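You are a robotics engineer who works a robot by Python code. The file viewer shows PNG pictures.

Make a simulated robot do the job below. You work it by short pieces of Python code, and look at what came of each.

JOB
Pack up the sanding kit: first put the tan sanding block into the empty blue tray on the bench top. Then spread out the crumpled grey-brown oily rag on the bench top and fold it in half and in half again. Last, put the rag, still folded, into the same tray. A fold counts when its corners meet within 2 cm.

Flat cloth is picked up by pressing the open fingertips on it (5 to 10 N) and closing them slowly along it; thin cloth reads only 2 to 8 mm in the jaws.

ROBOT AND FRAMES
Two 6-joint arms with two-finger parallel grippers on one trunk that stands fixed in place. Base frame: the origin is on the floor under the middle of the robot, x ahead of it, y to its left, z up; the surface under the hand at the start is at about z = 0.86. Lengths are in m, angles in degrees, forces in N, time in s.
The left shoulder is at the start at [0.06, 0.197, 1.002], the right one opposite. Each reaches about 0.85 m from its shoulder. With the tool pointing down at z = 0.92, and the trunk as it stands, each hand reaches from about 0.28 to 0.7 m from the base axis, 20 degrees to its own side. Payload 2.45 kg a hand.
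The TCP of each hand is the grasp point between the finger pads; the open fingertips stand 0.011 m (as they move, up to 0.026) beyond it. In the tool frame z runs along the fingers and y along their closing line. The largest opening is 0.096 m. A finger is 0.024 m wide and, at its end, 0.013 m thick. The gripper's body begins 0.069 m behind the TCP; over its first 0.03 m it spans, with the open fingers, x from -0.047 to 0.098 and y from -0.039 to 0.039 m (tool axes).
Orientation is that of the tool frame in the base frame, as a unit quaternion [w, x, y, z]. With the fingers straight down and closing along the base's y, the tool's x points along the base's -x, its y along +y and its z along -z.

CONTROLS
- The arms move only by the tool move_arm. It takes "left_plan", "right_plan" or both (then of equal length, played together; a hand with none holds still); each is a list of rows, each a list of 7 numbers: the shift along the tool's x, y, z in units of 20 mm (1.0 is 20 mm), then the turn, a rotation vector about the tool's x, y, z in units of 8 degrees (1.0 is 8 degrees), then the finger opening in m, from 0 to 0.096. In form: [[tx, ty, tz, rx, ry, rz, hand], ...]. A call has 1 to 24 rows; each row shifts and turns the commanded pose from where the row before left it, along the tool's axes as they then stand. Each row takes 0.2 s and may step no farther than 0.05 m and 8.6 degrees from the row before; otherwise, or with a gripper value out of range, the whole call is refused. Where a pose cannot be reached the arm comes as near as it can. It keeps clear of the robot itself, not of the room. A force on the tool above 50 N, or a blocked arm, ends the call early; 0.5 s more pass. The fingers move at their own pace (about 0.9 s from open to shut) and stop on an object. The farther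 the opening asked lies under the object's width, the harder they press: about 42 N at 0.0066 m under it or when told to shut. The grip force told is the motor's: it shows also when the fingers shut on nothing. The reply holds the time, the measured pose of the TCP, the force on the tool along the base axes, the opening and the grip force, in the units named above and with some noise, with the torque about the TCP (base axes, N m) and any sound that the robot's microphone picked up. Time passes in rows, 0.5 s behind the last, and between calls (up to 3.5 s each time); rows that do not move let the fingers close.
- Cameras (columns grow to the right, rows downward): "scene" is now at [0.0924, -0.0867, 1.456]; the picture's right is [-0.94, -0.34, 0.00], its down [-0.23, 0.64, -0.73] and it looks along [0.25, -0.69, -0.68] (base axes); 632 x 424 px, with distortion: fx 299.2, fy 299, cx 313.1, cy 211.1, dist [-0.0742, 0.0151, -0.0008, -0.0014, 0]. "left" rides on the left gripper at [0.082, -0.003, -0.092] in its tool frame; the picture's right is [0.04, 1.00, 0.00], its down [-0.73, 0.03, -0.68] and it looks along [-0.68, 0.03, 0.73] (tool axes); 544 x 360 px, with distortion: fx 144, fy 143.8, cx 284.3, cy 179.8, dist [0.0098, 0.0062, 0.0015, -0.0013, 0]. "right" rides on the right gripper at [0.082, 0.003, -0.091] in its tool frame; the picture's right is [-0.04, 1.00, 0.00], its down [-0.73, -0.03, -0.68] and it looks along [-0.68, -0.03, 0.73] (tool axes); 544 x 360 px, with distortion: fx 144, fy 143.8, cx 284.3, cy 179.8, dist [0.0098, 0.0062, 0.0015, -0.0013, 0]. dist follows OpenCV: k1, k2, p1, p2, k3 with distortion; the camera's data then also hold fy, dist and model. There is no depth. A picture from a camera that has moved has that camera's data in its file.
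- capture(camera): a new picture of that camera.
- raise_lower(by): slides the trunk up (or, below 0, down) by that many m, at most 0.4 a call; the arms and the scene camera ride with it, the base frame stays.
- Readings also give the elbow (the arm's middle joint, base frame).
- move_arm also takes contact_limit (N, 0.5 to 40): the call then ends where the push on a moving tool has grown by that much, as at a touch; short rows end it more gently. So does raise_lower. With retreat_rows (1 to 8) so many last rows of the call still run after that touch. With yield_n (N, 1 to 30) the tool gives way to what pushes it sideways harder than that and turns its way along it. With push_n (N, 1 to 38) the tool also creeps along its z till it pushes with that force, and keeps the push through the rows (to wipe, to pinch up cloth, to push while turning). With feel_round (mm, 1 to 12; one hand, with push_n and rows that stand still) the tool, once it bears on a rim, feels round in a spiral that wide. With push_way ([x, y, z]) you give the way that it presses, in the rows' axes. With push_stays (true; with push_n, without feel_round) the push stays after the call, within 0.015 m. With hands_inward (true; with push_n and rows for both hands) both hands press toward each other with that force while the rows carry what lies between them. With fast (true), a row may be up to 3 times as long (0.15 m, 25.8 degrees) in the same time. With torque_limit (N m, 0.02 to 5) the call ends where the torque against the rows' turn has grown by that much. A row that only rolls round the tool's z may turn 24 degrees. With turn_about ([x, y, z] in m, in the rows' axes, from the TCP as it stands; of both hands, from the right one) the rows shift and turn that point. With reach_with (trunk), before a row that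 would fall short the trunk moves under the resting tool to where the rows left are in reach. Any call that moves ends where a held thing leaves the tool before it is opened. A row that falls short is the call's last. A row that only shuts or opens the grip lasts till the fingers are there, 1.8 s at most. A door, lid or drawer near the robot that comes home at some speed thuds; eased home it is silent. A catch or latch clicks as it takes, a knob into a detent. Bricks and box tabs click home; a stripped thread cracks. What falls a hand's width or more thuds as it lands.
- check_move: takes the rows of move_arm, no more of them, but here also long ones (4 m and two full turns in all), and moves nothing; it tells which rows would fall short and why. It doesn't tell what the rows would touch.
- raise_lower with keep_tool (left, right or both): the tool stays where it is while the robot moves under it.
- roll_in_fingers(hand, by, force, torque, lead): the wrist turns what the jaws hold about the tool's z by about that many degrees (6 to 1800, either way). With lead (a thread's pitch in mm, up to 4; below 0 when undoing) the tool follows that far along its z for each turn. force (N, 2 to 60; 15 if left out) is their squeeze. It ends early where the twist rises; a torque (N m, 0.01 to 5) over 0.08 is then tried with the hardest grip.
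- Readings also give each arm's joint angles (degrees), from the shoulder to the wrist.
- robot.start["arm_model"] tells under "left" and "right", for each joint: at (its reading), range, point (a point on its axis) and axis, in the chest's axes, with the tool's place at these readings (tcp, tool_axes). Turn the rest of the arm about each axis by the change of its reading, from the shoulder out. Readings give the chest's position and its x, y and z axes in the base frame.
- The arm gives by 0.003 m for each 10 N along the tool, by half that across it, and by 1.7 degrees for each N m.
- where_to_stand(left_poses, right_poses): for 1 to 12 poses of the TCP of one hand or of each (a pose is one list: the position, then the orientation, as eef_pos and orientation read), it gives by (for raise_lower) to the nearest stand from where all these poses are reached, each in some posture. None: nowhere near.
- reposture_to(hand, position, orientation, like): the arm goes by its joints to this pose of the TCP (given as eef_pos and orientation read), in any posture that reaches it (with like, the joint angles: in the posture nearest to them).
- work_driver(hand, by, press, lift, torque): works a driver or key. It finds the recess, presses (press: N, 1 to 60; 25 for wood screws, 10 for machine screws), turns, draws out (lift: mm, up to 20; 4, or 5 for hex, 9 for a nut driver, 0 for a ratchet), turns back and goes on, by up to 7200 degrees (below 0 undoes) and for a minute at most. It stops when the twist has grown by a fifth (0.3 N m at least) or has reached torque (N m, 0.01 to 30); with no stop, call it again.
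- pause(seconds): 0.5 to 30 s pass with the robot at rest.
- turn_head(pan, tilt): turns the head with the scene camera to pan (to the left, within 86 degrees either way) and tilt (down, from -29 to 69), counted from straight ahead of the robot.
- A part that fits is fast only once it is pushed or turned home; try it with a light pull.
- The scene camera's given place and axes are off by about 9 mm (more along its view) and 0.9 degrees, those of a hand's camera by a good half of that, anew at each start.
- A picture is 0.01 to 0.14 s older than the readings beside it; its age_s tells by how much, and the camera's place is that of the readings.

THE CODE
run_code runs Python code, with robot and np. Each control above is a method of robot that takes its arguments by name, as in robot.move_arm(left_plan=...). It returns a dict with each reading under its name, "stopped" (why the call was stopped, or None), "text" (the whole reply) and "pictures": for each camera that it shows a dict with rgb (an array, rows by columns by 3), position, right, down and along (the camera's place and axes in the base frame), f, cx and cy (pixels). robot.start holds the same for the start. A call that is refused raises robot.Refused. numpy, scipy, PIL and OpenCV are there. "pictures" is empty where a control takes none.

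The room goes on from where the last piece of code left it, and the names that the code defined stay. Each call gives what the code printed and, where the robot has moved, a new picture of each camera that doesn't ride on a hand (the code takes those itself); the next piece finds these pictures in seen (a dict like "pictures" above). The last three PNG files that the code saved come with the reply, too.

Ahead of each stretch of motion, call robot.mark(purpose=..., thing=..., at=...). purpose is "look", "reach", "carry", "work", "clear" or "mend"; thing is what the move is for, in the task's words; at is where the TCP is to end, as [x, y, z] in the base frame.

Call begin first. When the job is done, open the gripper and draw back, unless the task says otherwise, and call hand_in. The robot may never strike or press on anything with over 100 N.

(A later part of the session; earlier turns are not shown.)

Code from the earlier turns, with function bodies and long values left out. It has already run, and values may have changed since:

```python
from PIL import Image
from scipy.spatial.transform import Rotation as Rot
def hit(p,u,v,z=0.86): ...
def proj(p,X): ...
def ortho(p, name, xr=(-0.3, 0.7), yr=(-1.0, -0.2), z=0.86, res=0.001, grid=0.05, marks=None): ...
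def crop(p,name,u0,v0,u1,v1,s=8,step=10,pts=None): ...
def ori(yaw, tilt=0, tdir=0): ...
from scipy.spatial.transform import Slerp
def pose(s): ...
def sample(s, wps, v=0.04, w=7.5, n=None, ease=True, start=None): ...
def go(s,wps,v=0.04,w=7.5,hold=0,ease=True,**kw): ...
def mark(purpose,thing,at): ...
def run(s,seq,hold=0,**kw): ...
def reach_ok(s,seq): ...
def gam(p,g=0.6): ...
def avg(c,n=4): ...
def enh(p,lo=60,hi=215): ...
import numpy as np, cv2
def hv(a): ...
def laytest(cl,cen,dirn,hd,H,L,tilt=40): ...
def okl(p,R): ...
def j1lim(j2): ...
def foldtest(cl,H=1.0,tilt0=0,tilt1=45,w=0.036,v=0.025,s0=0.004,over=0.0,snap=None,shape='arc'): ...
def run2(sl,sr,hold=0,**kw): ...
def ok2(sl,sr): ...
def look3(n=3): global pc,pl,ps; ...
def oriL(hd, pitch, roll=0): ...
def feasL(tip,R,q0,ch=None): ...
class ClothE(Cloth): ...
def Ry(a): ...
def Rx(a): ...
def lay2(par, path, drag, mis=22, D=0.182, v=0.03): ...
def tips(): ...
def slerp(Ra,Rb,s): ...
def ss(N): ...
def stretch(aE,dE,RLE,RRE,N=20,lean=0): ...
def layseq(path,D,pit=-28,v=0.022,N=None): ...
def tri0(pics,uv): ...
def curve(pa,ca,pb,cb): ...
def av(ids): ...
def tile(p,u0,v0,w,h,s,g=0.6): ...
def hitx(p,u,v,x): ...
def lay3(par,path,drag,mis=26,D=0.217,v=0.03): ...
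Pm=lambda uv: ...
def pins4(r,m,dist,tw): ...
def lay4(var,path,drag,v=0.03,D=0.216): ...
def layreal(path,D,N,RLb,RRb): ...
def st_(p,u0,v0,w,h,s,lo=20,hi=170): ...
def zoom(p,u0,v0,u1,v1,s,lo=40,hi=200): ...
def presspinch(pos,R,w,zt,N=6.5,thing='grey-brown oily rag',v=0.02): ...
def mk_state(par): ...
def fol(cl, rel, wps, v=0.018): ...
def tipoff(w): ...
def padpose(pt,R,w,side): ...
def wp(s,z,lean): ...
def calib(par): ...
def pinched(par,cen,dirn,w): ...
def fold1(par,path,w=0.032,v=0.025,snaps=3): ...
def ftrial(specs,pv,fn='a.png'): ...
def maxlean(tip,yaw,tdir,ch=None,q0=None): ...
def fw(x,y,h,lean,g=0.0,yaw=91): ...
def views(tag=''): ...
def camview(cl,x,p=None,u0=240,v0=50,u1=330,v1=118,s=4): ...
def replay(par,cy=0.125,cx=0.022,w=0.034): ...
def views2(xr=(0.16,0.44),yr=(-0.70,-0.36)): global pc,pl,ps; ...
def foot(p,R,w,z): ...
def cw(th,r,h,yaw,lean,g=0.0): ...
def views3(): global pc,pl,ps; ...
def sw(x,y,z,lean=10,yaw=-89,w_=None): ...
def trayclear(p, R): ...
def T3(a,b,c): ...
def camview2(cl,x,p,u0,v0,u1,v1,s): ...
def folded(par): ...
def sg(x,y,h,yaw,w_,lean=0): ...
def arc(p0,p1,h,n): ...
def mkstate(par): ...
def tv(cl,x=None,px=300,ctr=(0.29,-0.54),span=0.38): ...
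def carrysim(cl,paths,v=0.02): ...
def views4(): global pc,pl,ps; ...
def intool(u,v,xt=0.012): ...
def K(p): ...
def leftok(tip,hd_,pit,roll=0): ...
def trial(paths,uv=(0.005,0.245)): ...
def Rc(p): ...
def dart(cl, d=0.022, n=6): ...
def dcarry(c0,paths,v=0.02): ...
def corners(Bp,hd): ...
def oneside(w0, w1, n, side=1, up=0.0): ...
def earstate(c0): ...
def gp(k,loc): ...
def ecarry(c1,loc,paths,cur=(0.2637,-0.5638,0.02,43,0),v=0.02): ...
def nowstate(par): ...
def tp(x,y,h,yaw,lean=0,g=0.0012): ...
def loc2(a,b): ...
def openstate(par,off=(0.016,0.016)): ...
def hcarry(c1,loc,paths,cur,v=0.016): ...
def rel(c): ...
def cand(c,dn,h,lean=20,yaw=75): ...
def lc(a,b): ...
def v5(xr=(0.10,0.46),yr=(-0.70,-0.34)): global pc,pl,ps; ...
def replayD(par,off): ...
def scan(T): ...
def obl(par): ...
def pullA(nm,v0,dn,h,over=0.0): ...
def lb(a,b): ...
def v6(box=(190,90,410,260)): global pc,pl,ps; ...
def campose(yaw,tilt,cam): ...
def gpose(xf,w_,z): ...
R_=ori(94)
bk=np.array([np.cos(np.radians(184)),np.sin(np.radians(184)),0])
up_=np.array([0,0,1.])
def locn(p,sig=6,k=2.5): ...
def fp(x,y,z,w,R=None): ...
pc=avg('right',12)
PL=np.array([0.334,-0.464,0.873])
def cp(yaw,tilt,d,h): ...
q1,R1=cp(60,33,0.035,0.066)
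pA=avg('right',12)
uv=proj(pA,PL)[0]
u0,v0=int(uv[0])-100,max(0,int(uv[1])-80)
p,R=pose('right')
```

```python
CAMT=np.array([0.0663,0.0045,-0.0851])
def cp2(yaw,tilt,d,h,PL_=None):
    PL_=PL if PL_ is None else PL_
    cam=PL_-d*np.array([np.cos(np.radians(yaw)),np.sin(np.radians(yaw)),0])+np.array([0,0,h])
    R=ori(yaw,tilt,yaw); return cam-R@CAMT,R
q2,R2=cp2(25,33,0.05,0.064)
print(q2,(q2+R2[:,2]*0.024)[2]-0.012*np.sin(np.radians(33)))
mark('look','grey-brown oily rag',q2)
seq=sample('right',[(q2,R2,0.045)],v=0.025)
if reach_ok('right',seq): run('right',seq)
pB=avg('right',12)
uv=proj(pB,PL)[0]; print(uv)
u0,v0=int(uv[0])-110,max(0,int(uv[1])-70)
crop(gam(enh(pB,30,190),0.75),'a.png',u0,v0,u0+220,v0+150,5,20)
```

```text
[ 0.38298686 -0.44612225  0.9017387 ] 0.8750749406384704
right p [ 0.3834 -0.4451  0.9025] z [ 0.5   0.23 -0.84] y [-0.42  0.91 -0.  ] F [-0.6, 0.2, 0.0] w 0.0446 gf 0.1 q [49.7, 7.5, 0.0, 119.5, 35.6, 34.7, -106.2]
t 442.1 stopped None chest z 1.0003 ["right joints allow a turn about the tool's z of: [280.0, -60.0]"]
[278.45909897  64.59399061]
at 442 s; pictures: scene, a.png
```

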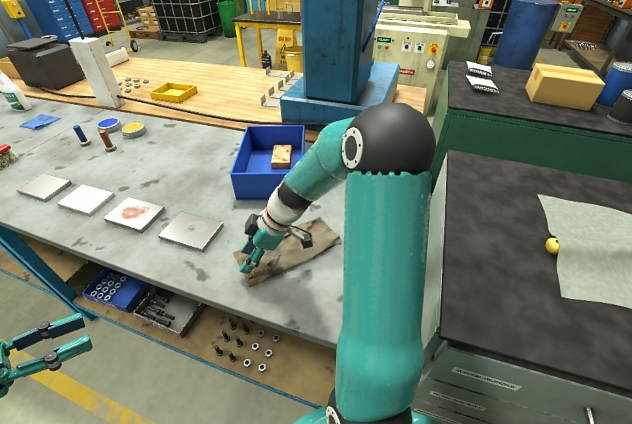

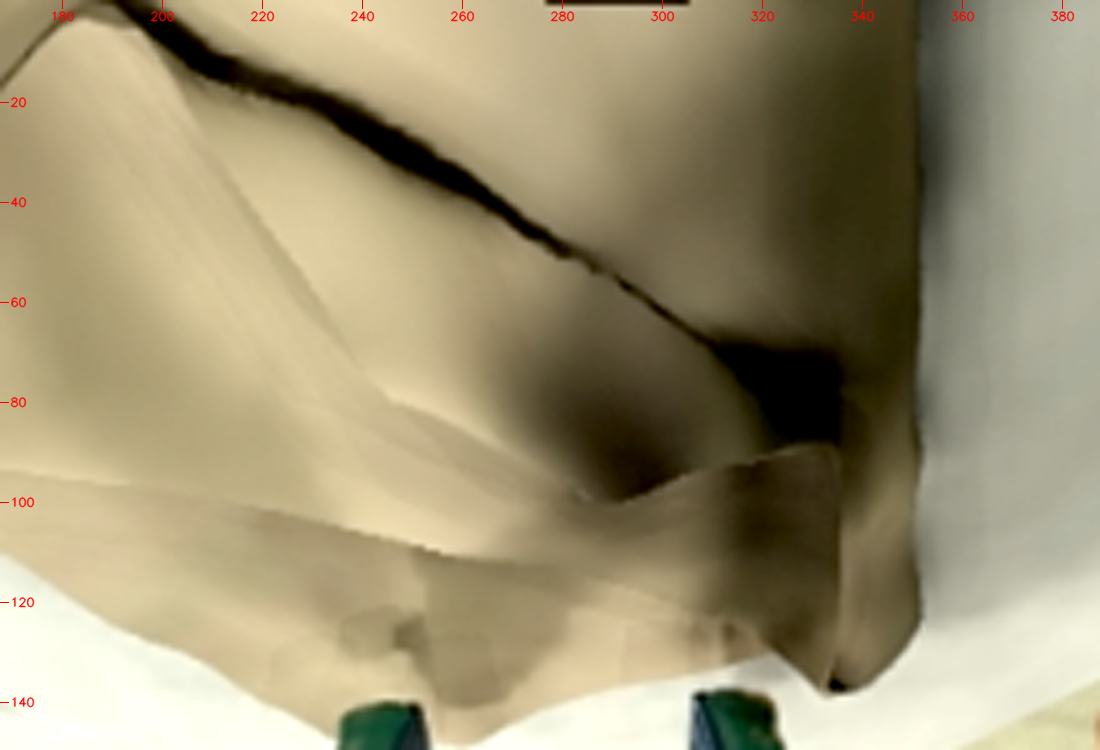

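```python
pB=avg('right',24)
def upright(p,name,box,s):
    u0,v0,u1,v1=box
    im=np.asarray(p['rgb']).astype(np.uint8)[v0:v1,u0:u1][::-1,::-1]
    Image.fromarray(cv2.resize(np.ascontiguousarray(im),None,fx=s,fy=s,interpolation=cv2.INTER_CUBIC)).save(name)
upright(gam(enh(pB,10,190),0.6),'a.png',(110,0,370,160),5)
upright(locn(pB,5,3),'b.png',(110,0,370,160),5)
ps=avg('scene',6); crop(gam(enh(ps,30,200),0.8),'c.png',228,210,348,292,9,10)
```

```text
at 442 s; pictures: a.png, b.png, c.png
```

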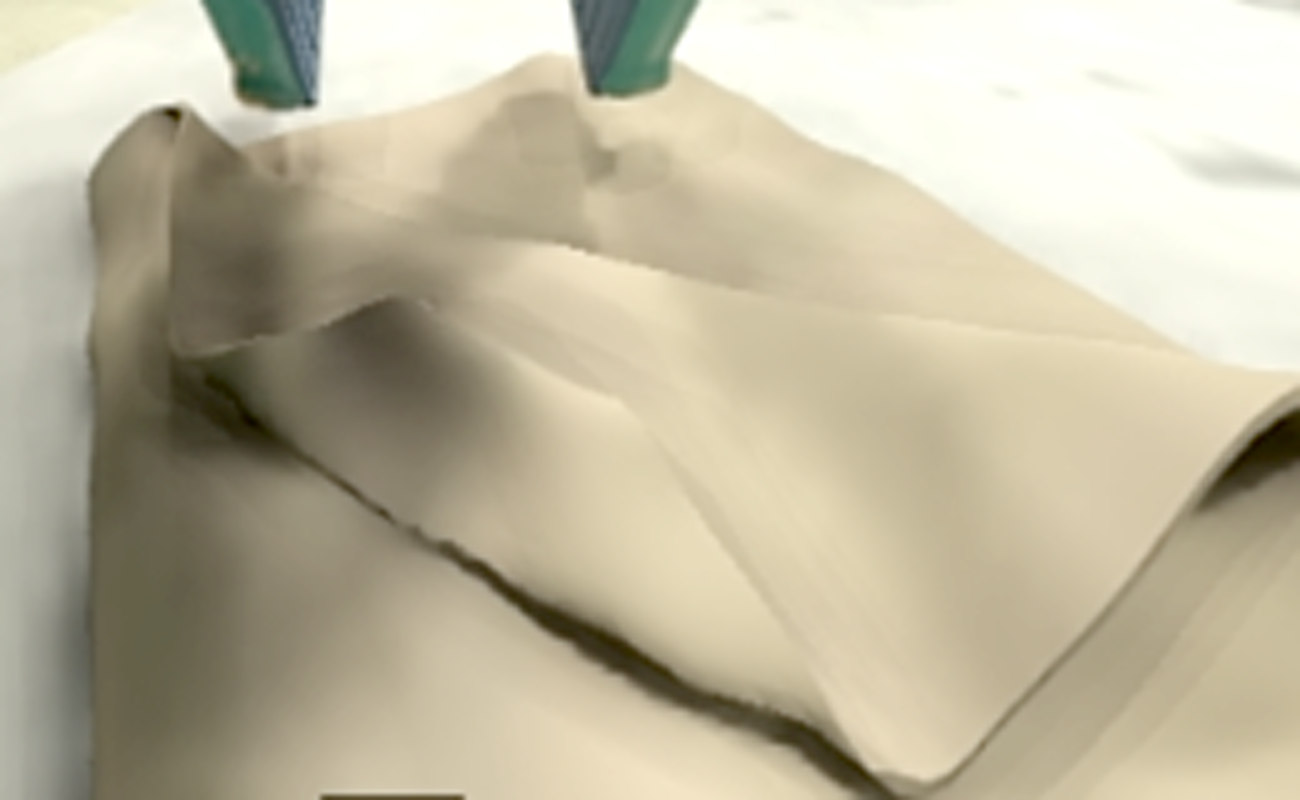

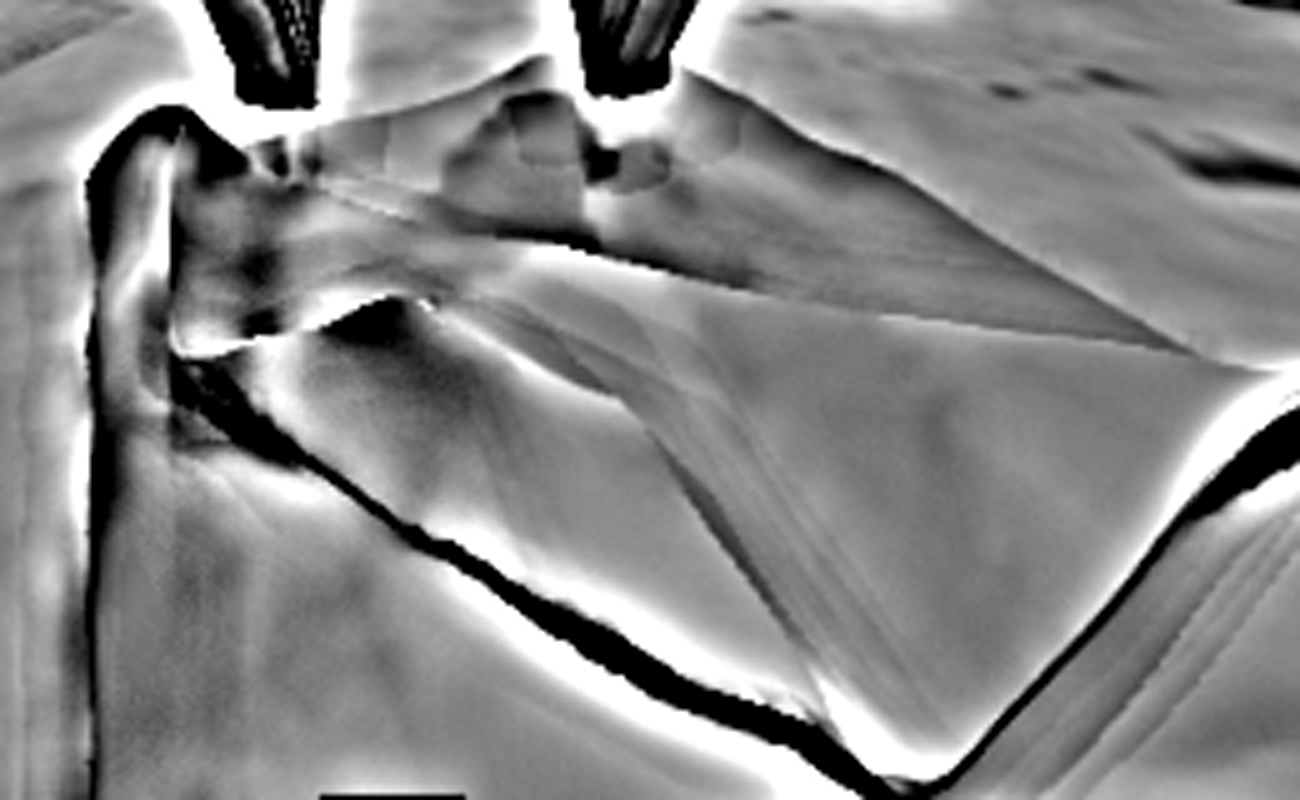

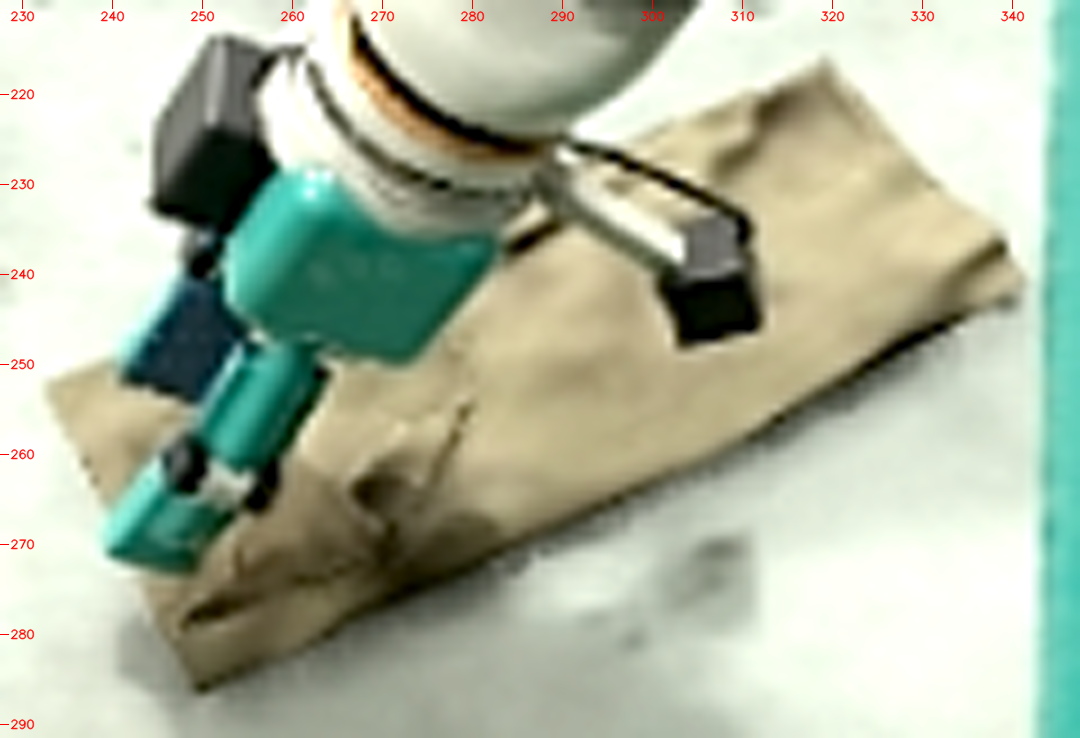

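```python
pcN=pc
F={}
F['F1']=tri0([pB,pA,pcN],[(334,89),(326,46),(279,175)])
F['F2']=tri0([pB,pA],[(290,100.4),(270,28)])
F['F4']=tri0([pB,pcN],[(188,4),(277,110)])
F['F5']=tri0([pB,pA],[(334,138),(291,126)])
F['mid_near']=tri0([pB,pA],[(328,86),(325,42)])
for k,v in F.items(): print(k,v[0].round(4),round(v[1],4))
for uv in [(246,80),(114,84),(290,54),(250,37),(210,17),(352,123),(335,138)]:
    print(uv,[hit(pB,*uv,z)[:2].round(4).tolist() for z in (0.866,0.870,0.874)])
im=ortho(gam(enh(pB,10,190),0.6),'a.png',xr=(0.30,0.46),yr=(-0.56,-0.38),z=0.871,res=0.0002,grid=0.01)
im=ortho(gam(enh(pcN,30,190),0.7),'b.png',xr=(0.30,0.46),yr=(-0.56,-0.38),z=0.871,res=0.0002,grid=0.01)
```

```text
F1 [ 0.3286 -0.4401  0.8805] 0.0034
F2 [ 0.3447 -0.4528  0.8788] 0.0009
F4 [ 0.3296 -0.4964  0.8699] 0.0008
F5 [ 0.3611 -0.4094  0.8834] 0.0017
mid_near [ 0.33   -0.4402  0.8799] 0.0014
(246, 80) [[0.3527, -0.4749], [0.3491, -0.4754], [0.3456, -0.4758]]
(114, 84) [[0.3818, -0.5371], [0.3766, -0.534], [0.3713, -0.5309]]
(290, 54) [[0.3327, -0.4588], [0.3303, -0.4602], [0.3278, -0.4615]]
(250, 37) [[0.3333, -0.4763], [0.3308, -0.4766], [0.3283, -0.477]]
(210, 17) [[0.3331, -0.4903], [0.3306, -0.4899], [0.3282, -0.4894]]
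(352, 123) [[0.3592, -0.3917], [0.3552, -0.3968], [0.3513, -0.402]]
(335, 138) [[0.3819, -0.3883], [0.3767, -0.3936], [0.3714, -0.399]]
at 442 s; pictures: a.png, b.png
```

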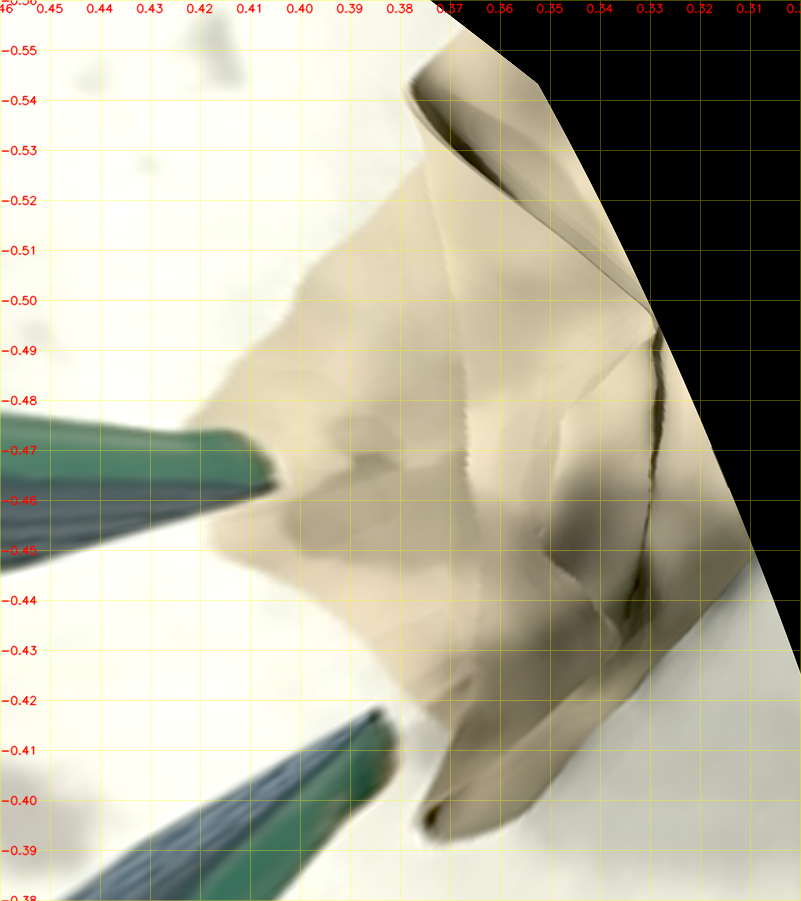

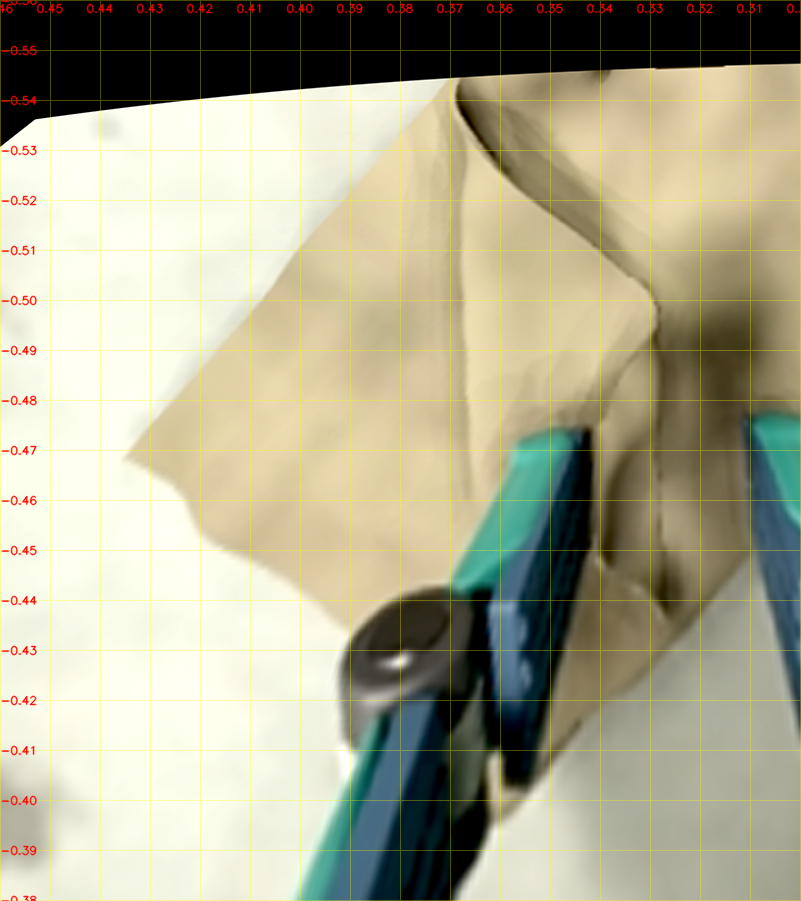

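```python
upright(gam(enh(pA,30,190),0.75),'a.png',(220,0,350,80),9)
upright(gam(enh(pB,20,150),0.7),'b.png',(235,45,360,125),9)
upright(locn(pB,3,5),'c.png',(175,0,350,125),7)
```

```text
at 442 s; pictures: a.png, b.png, c.png
```

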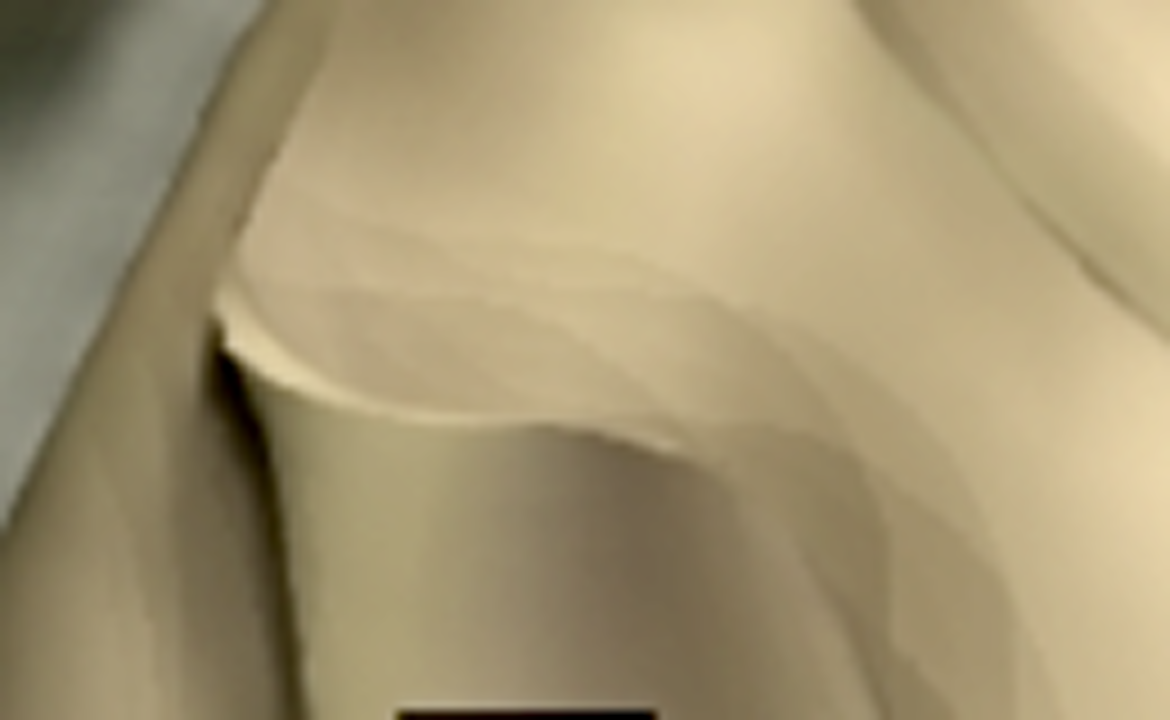

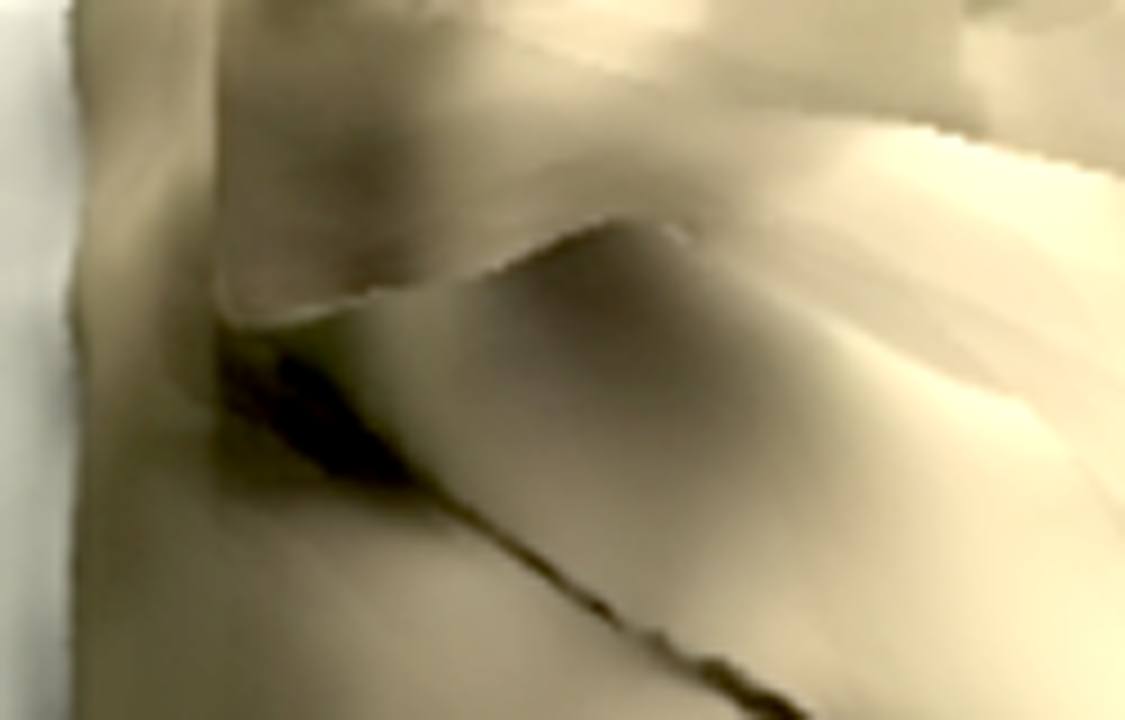

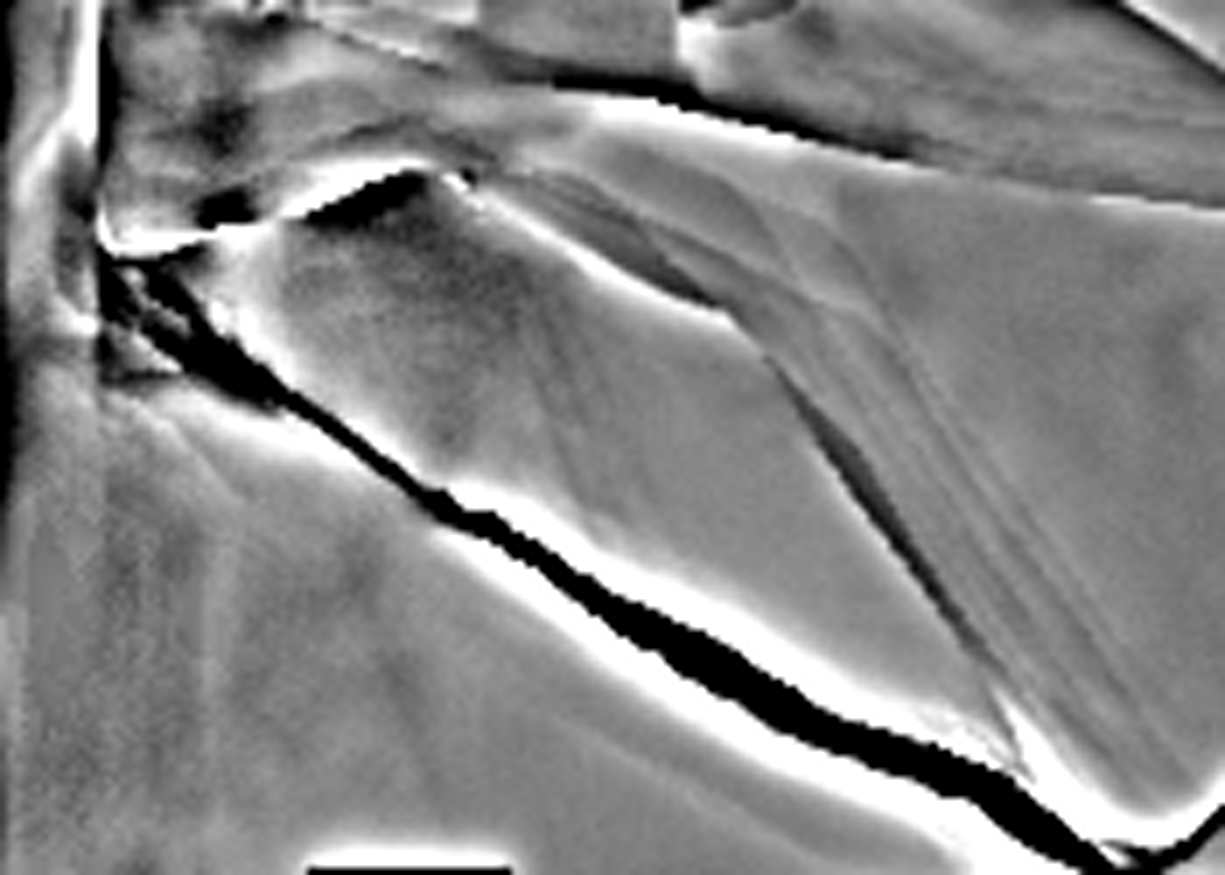

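```python
p,R=pose('right'); W=0.07; Y=-0.464
pre=fp(0.360,Y,0.890,W)
mid=((p+pre[0])/2+up_*0.012,Slerp([0,1],Rot.from_matrix([R,R_]))(0.5).as_matrix(),0.058)
s1=sample('right',[mid,pre,fp(0.355,Y,0.8745,W)],v=0.02)
s2=sample('right',[fp(0.351,Y,0.8718,W),fp(0.342,Y,0.8722,W),fp(0.339,Y,0.8775,W),fp(0.3335,Y,0.881,W)],v=0.004,start=s1[-1][:2],ease=False)
s2=[(a,b,W) for a,b,c in s2]
mark('mend','grey-brown oily rag',s2[-1][0])
print(len(s1),len(s2),[round((a+b[:,2]*tipoff(c))[2]-abs(b[2,1])*c/2-abs(b[2,0])*0.012,4) for a,b,c in s1])
if reach_ok('right',s1+s2): run('right',s1+s2)
pc=avg('right',12)
crop(gam(enh(pc,30,180),0.7),'a.png',215,85,305,200,9,10)
pl=avg('left',10); crop(gam(enh(pl,40,190),0.9),'b.png',240,60,300,118,16,5)
```

```text
13 7 [np.float64(0.8787), np.float64(0.8827), np.float64(0.886), np.float64(0.8886), np.float64(0.8904), np.float64(0.8914), np.float64(0.8918), np.float64(0.8921), np.float64(0.8919), np.float64(0.8914), np.float64(0.8902), np.float64(0.8812), np.float64(0.8745)]
right p [ 0.2983 -0.4671  0.8988] z [ 0. -0. -1.] y [-1.   -0.07 -0.  ] F [0.5, -0.9, 0.5] w 0.0696 gf 0.1 q [41.9, 4.1, 0.0, 119.1, -21.0, 44.9, -122.5]
t 446.5 stopped None chest z 1.0003 ["right joints allow a turn about the tool's z of: [290.0, -50.0]"]
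at 446 s; pictures: scene, a.png, b.png
```

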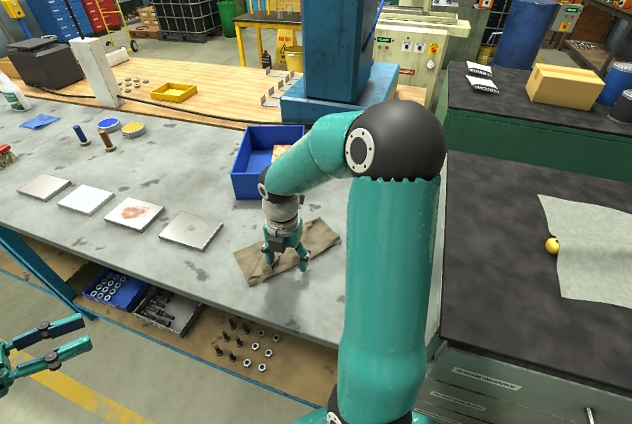

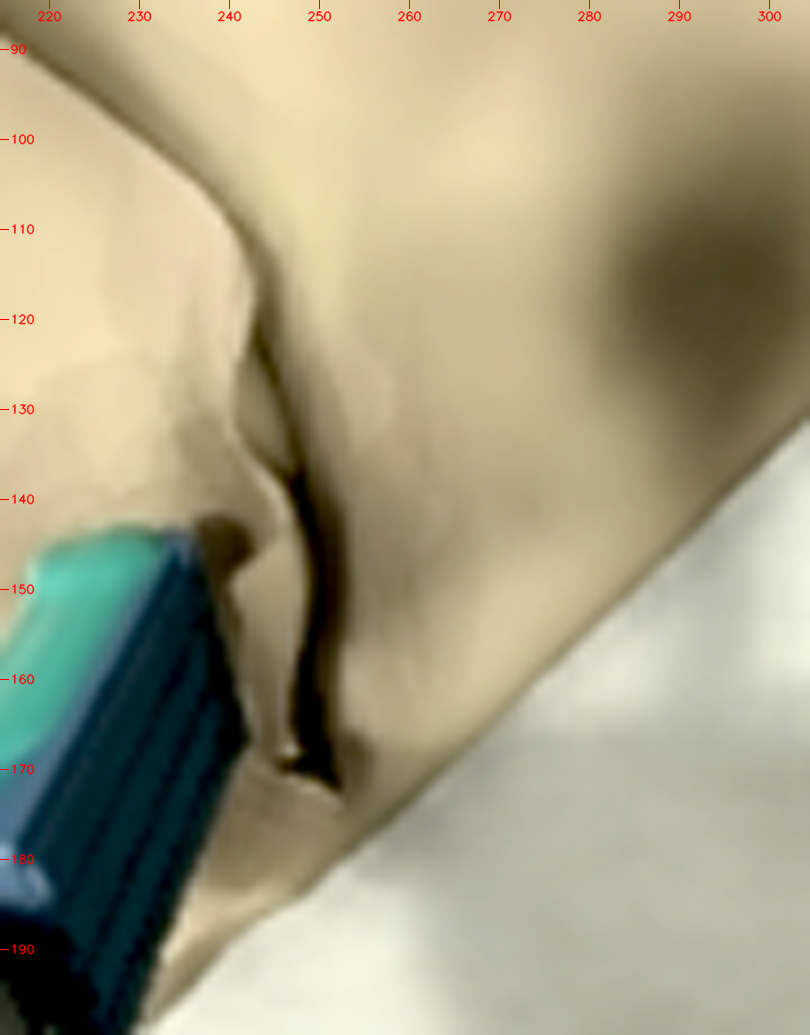

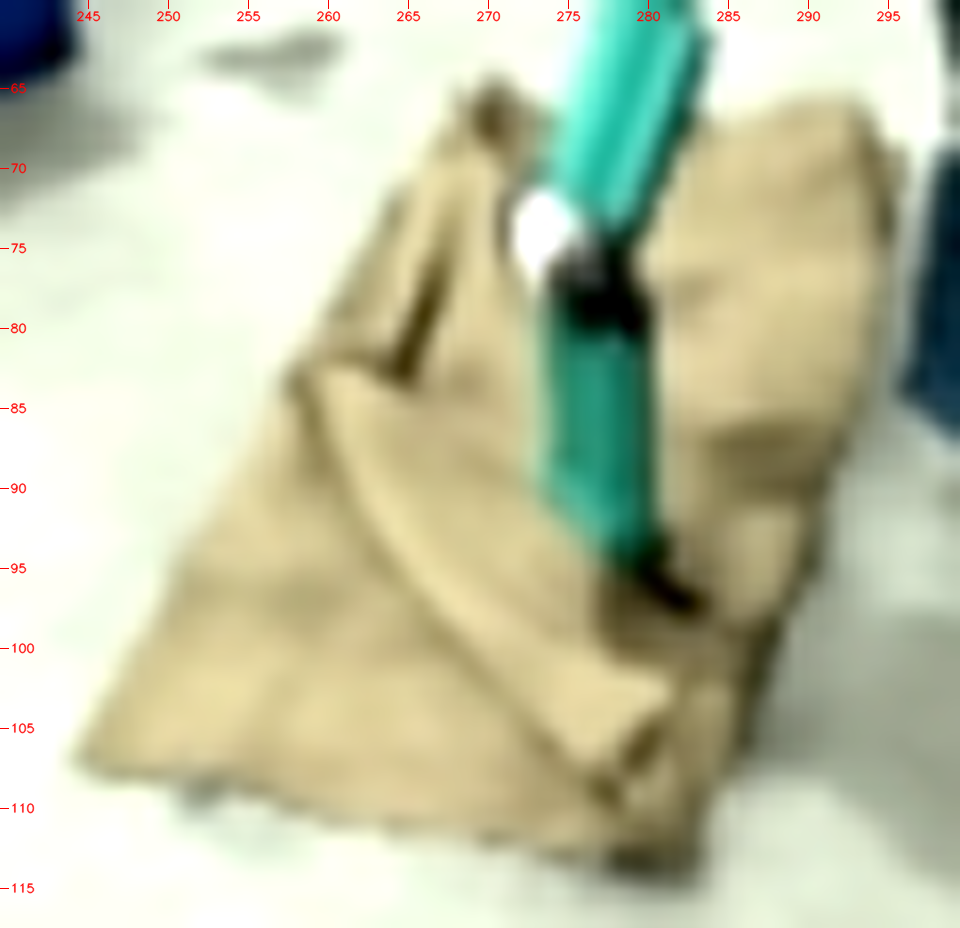

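```python
wps=[fp(0.325,Y,0.8805,W),fp(0.317,Y,0.880,W)]
mark('mend','grey-brown oily rag',wps[-1][0])
go('right',wps,v=0.005)
pc=avg('right',12)
crop(gam(enh(pc,30,180),0.7),'a.png',205,85,295,200,9,10)
pl=avg('left',10); crop(gam(enh(pl,40,190),0.9),'b.png',240,60,300,118,16,5)
ps=avg('scene',6); crop(gam(enh(ps,30,200),0.8),'c.png',235,235,305,290,14,10)
```

```text
right p [ 0.2817 -0.4666  0.901 ] z [ 0. -0. -1.] y [-1.   -0.07 -0.  ] F [0.0, -0.7, -0.8] w 0.0691 gf 0.1 q [43.7, 2.1, 0.0, 121.3, -20.6, 44.1, -124.4]
t 447.5 stopped None chest z 1.0003 ["right joints allow a turn about the tool's z of: [290.0, -40.0]"]
at 448 s; pictures: scene, a.png, b.png, c.png
```

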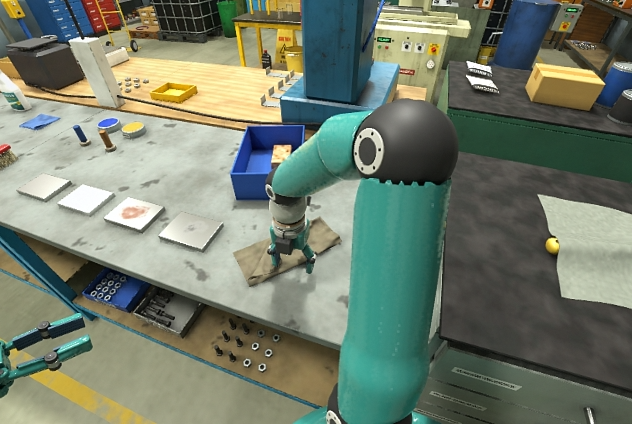

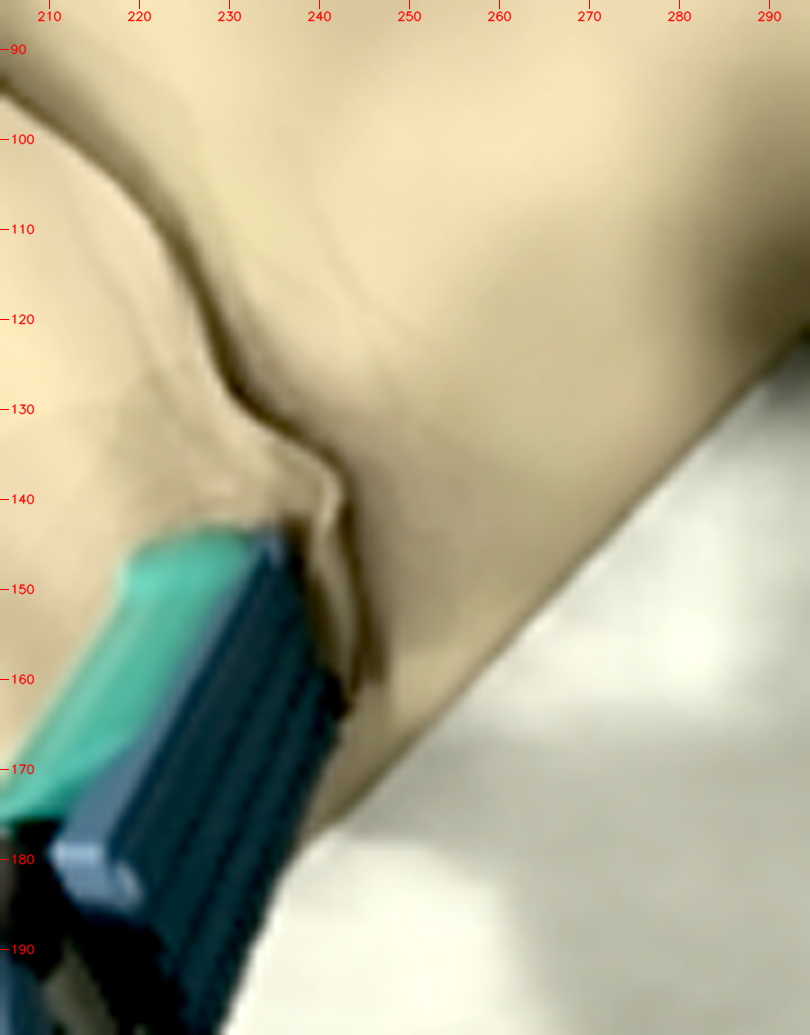

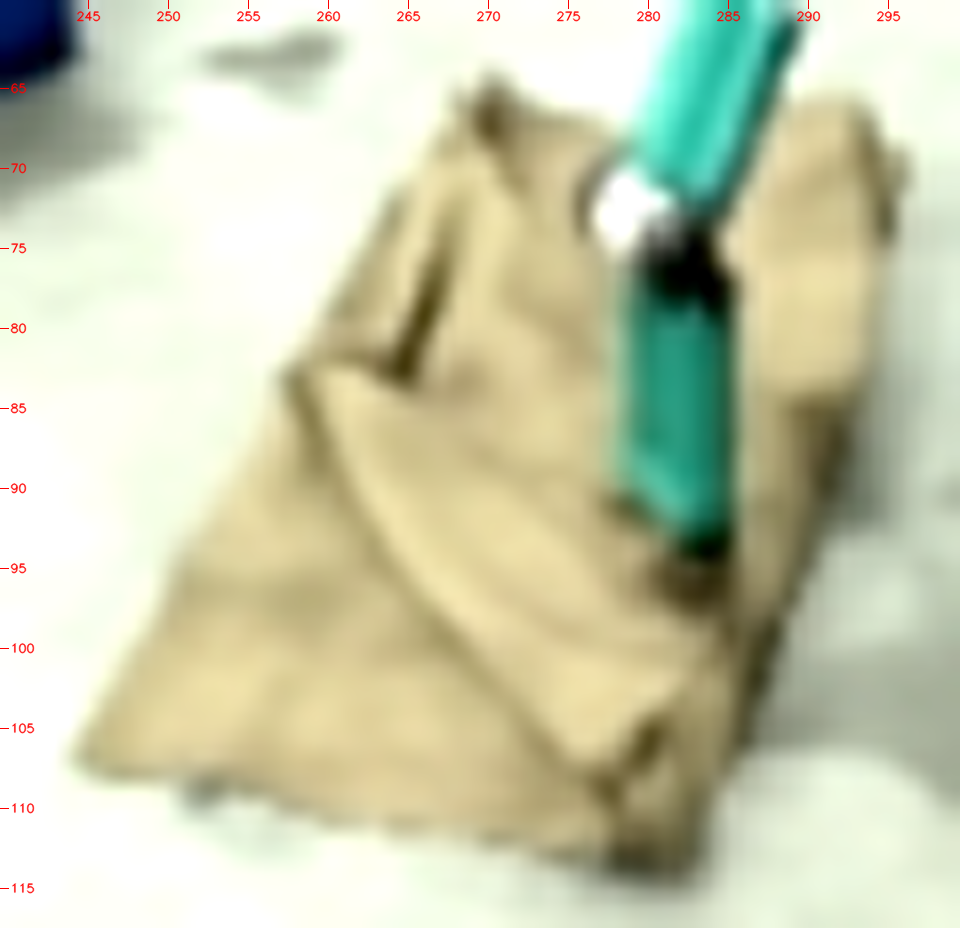

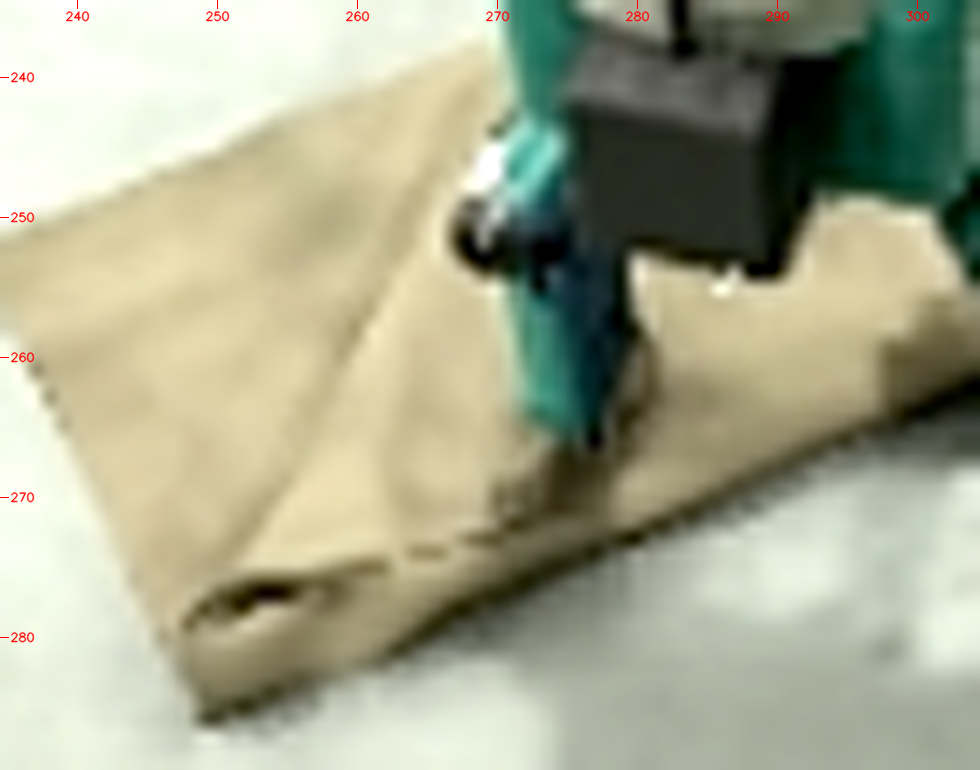

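```python
wps=[fp(0.319,Y,0.886,W),fp(0.330,Y,0.887,0.066),fp(0.341,Y,0.882,0.06)]
mark('mend','grey-brown oily rag',wps[-1][0])
go('right',wps,v=0.008)
pc=avg('right',12)
crop(gam(enh(pc,30,180),0.7),'a.png',220,85,320,200,9,10)
pl=avg('left',10); crop(gam(enh(pl,40,190),0.9),'b.png',240,60,300,118,16,5)
ps=avg('scene',6); crop(gam(enh(ps,30,200),0.8),'c.png',235,235,305,290,14,10)
```

```text
right p [ 0.3114 -0.4655  0.901 ] z [-0.    0.01 -1.  ] y [-1.   -0.07  0.  ] F [-0.1, 0.3, -0.1] w 0.0597 gf 0.0 q [40.0, 5.5, 0.0, 116.6, -20.8, 47.0, -121.2]
t 449.8 stopped None chest z 1.0003 ["right joints allow a turn about the tool's z of: [290.0, -50.0]"]
at 450 s; pictures: scene, a.png, b.png, c.png
```

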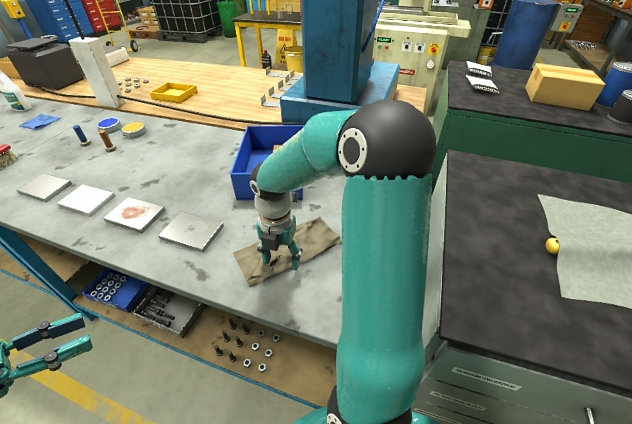

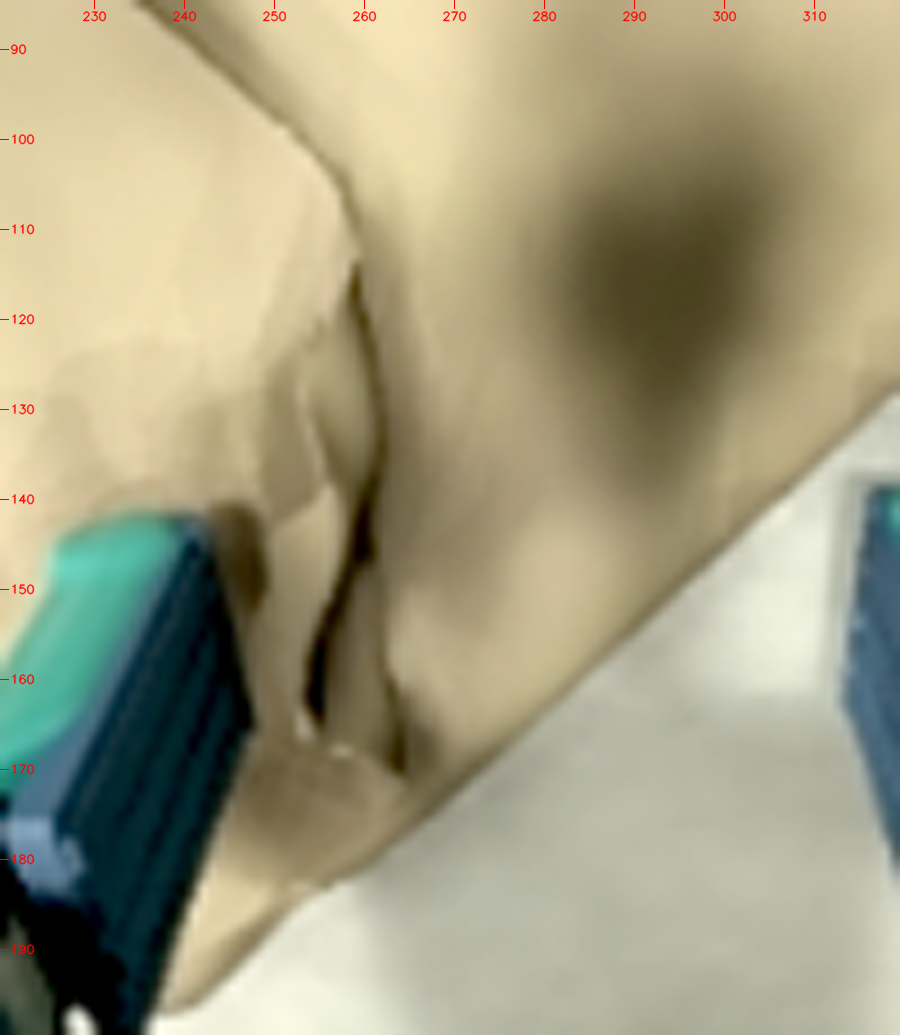

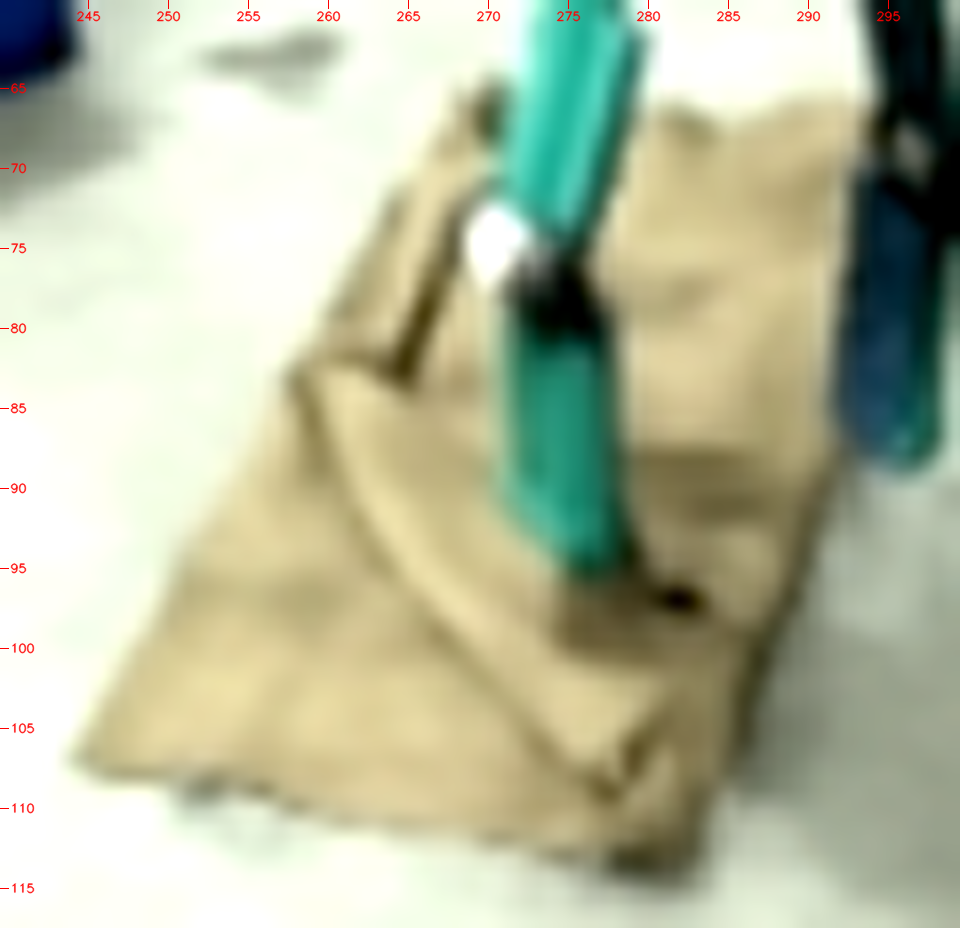

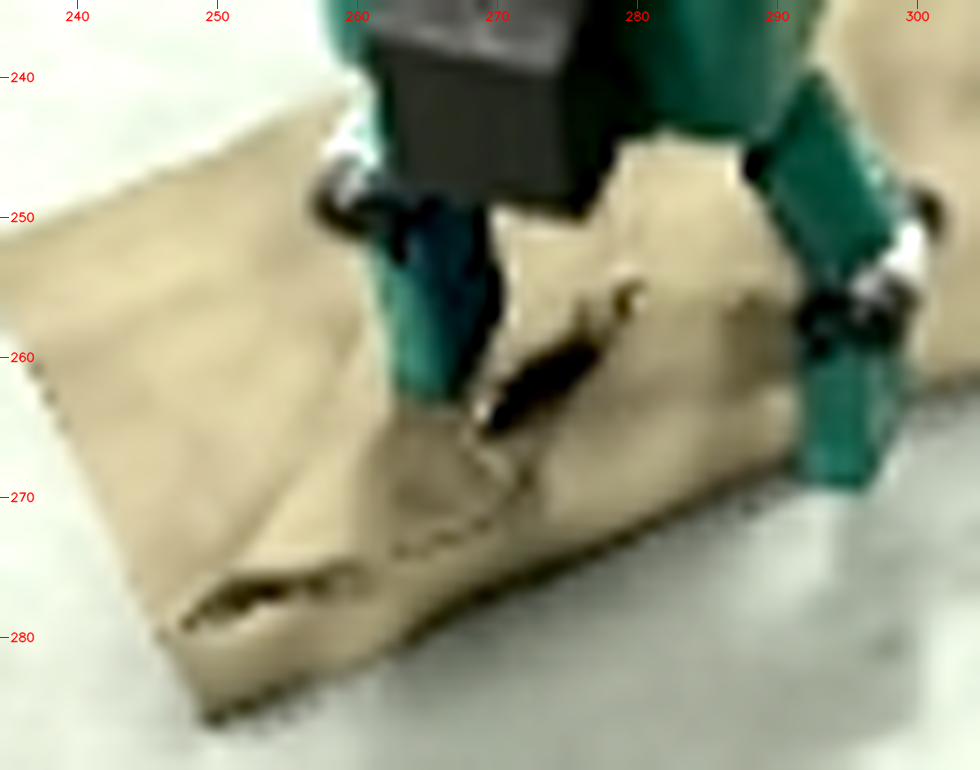

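```python
wps=[fp(0.346,Y,0.887,0.06),fp(0.358,Y,0.886,0.054)]
mark('mend','grey-brown oily rag',wps[-1][0])
go('right',wps,v=0.008)
pc=avg('right',16)
crop(gam(enh(pc,30,180),0.7),'a.png',230,85,320,200,9,10)
crop(locn(pc,4,3),'c.png',230,85,320,200,9,10)
pl=avg('left',10); crop(gam(enh(pl,40,190),0.9),'b.png',255,75,295,112,24,5)
```

```text
right p [ 0.3306 -0.4651  0.9116] z [-0. -0. -1.] y [-1.   -0.07  0.  ] F [0.3, -0.1, 0.3] w 0.0577 gf 0.1 q [37.3, 7.1, 0.0, 113.2, -21.5, 49.2, -118.7]
t 451.5 stopped None chest z 1.0003 ["right joints allow a turn about the tool's z of: [290.0, -50.0]"]
at 452 s; pictures: scene, a.png, c.png, b.png
```

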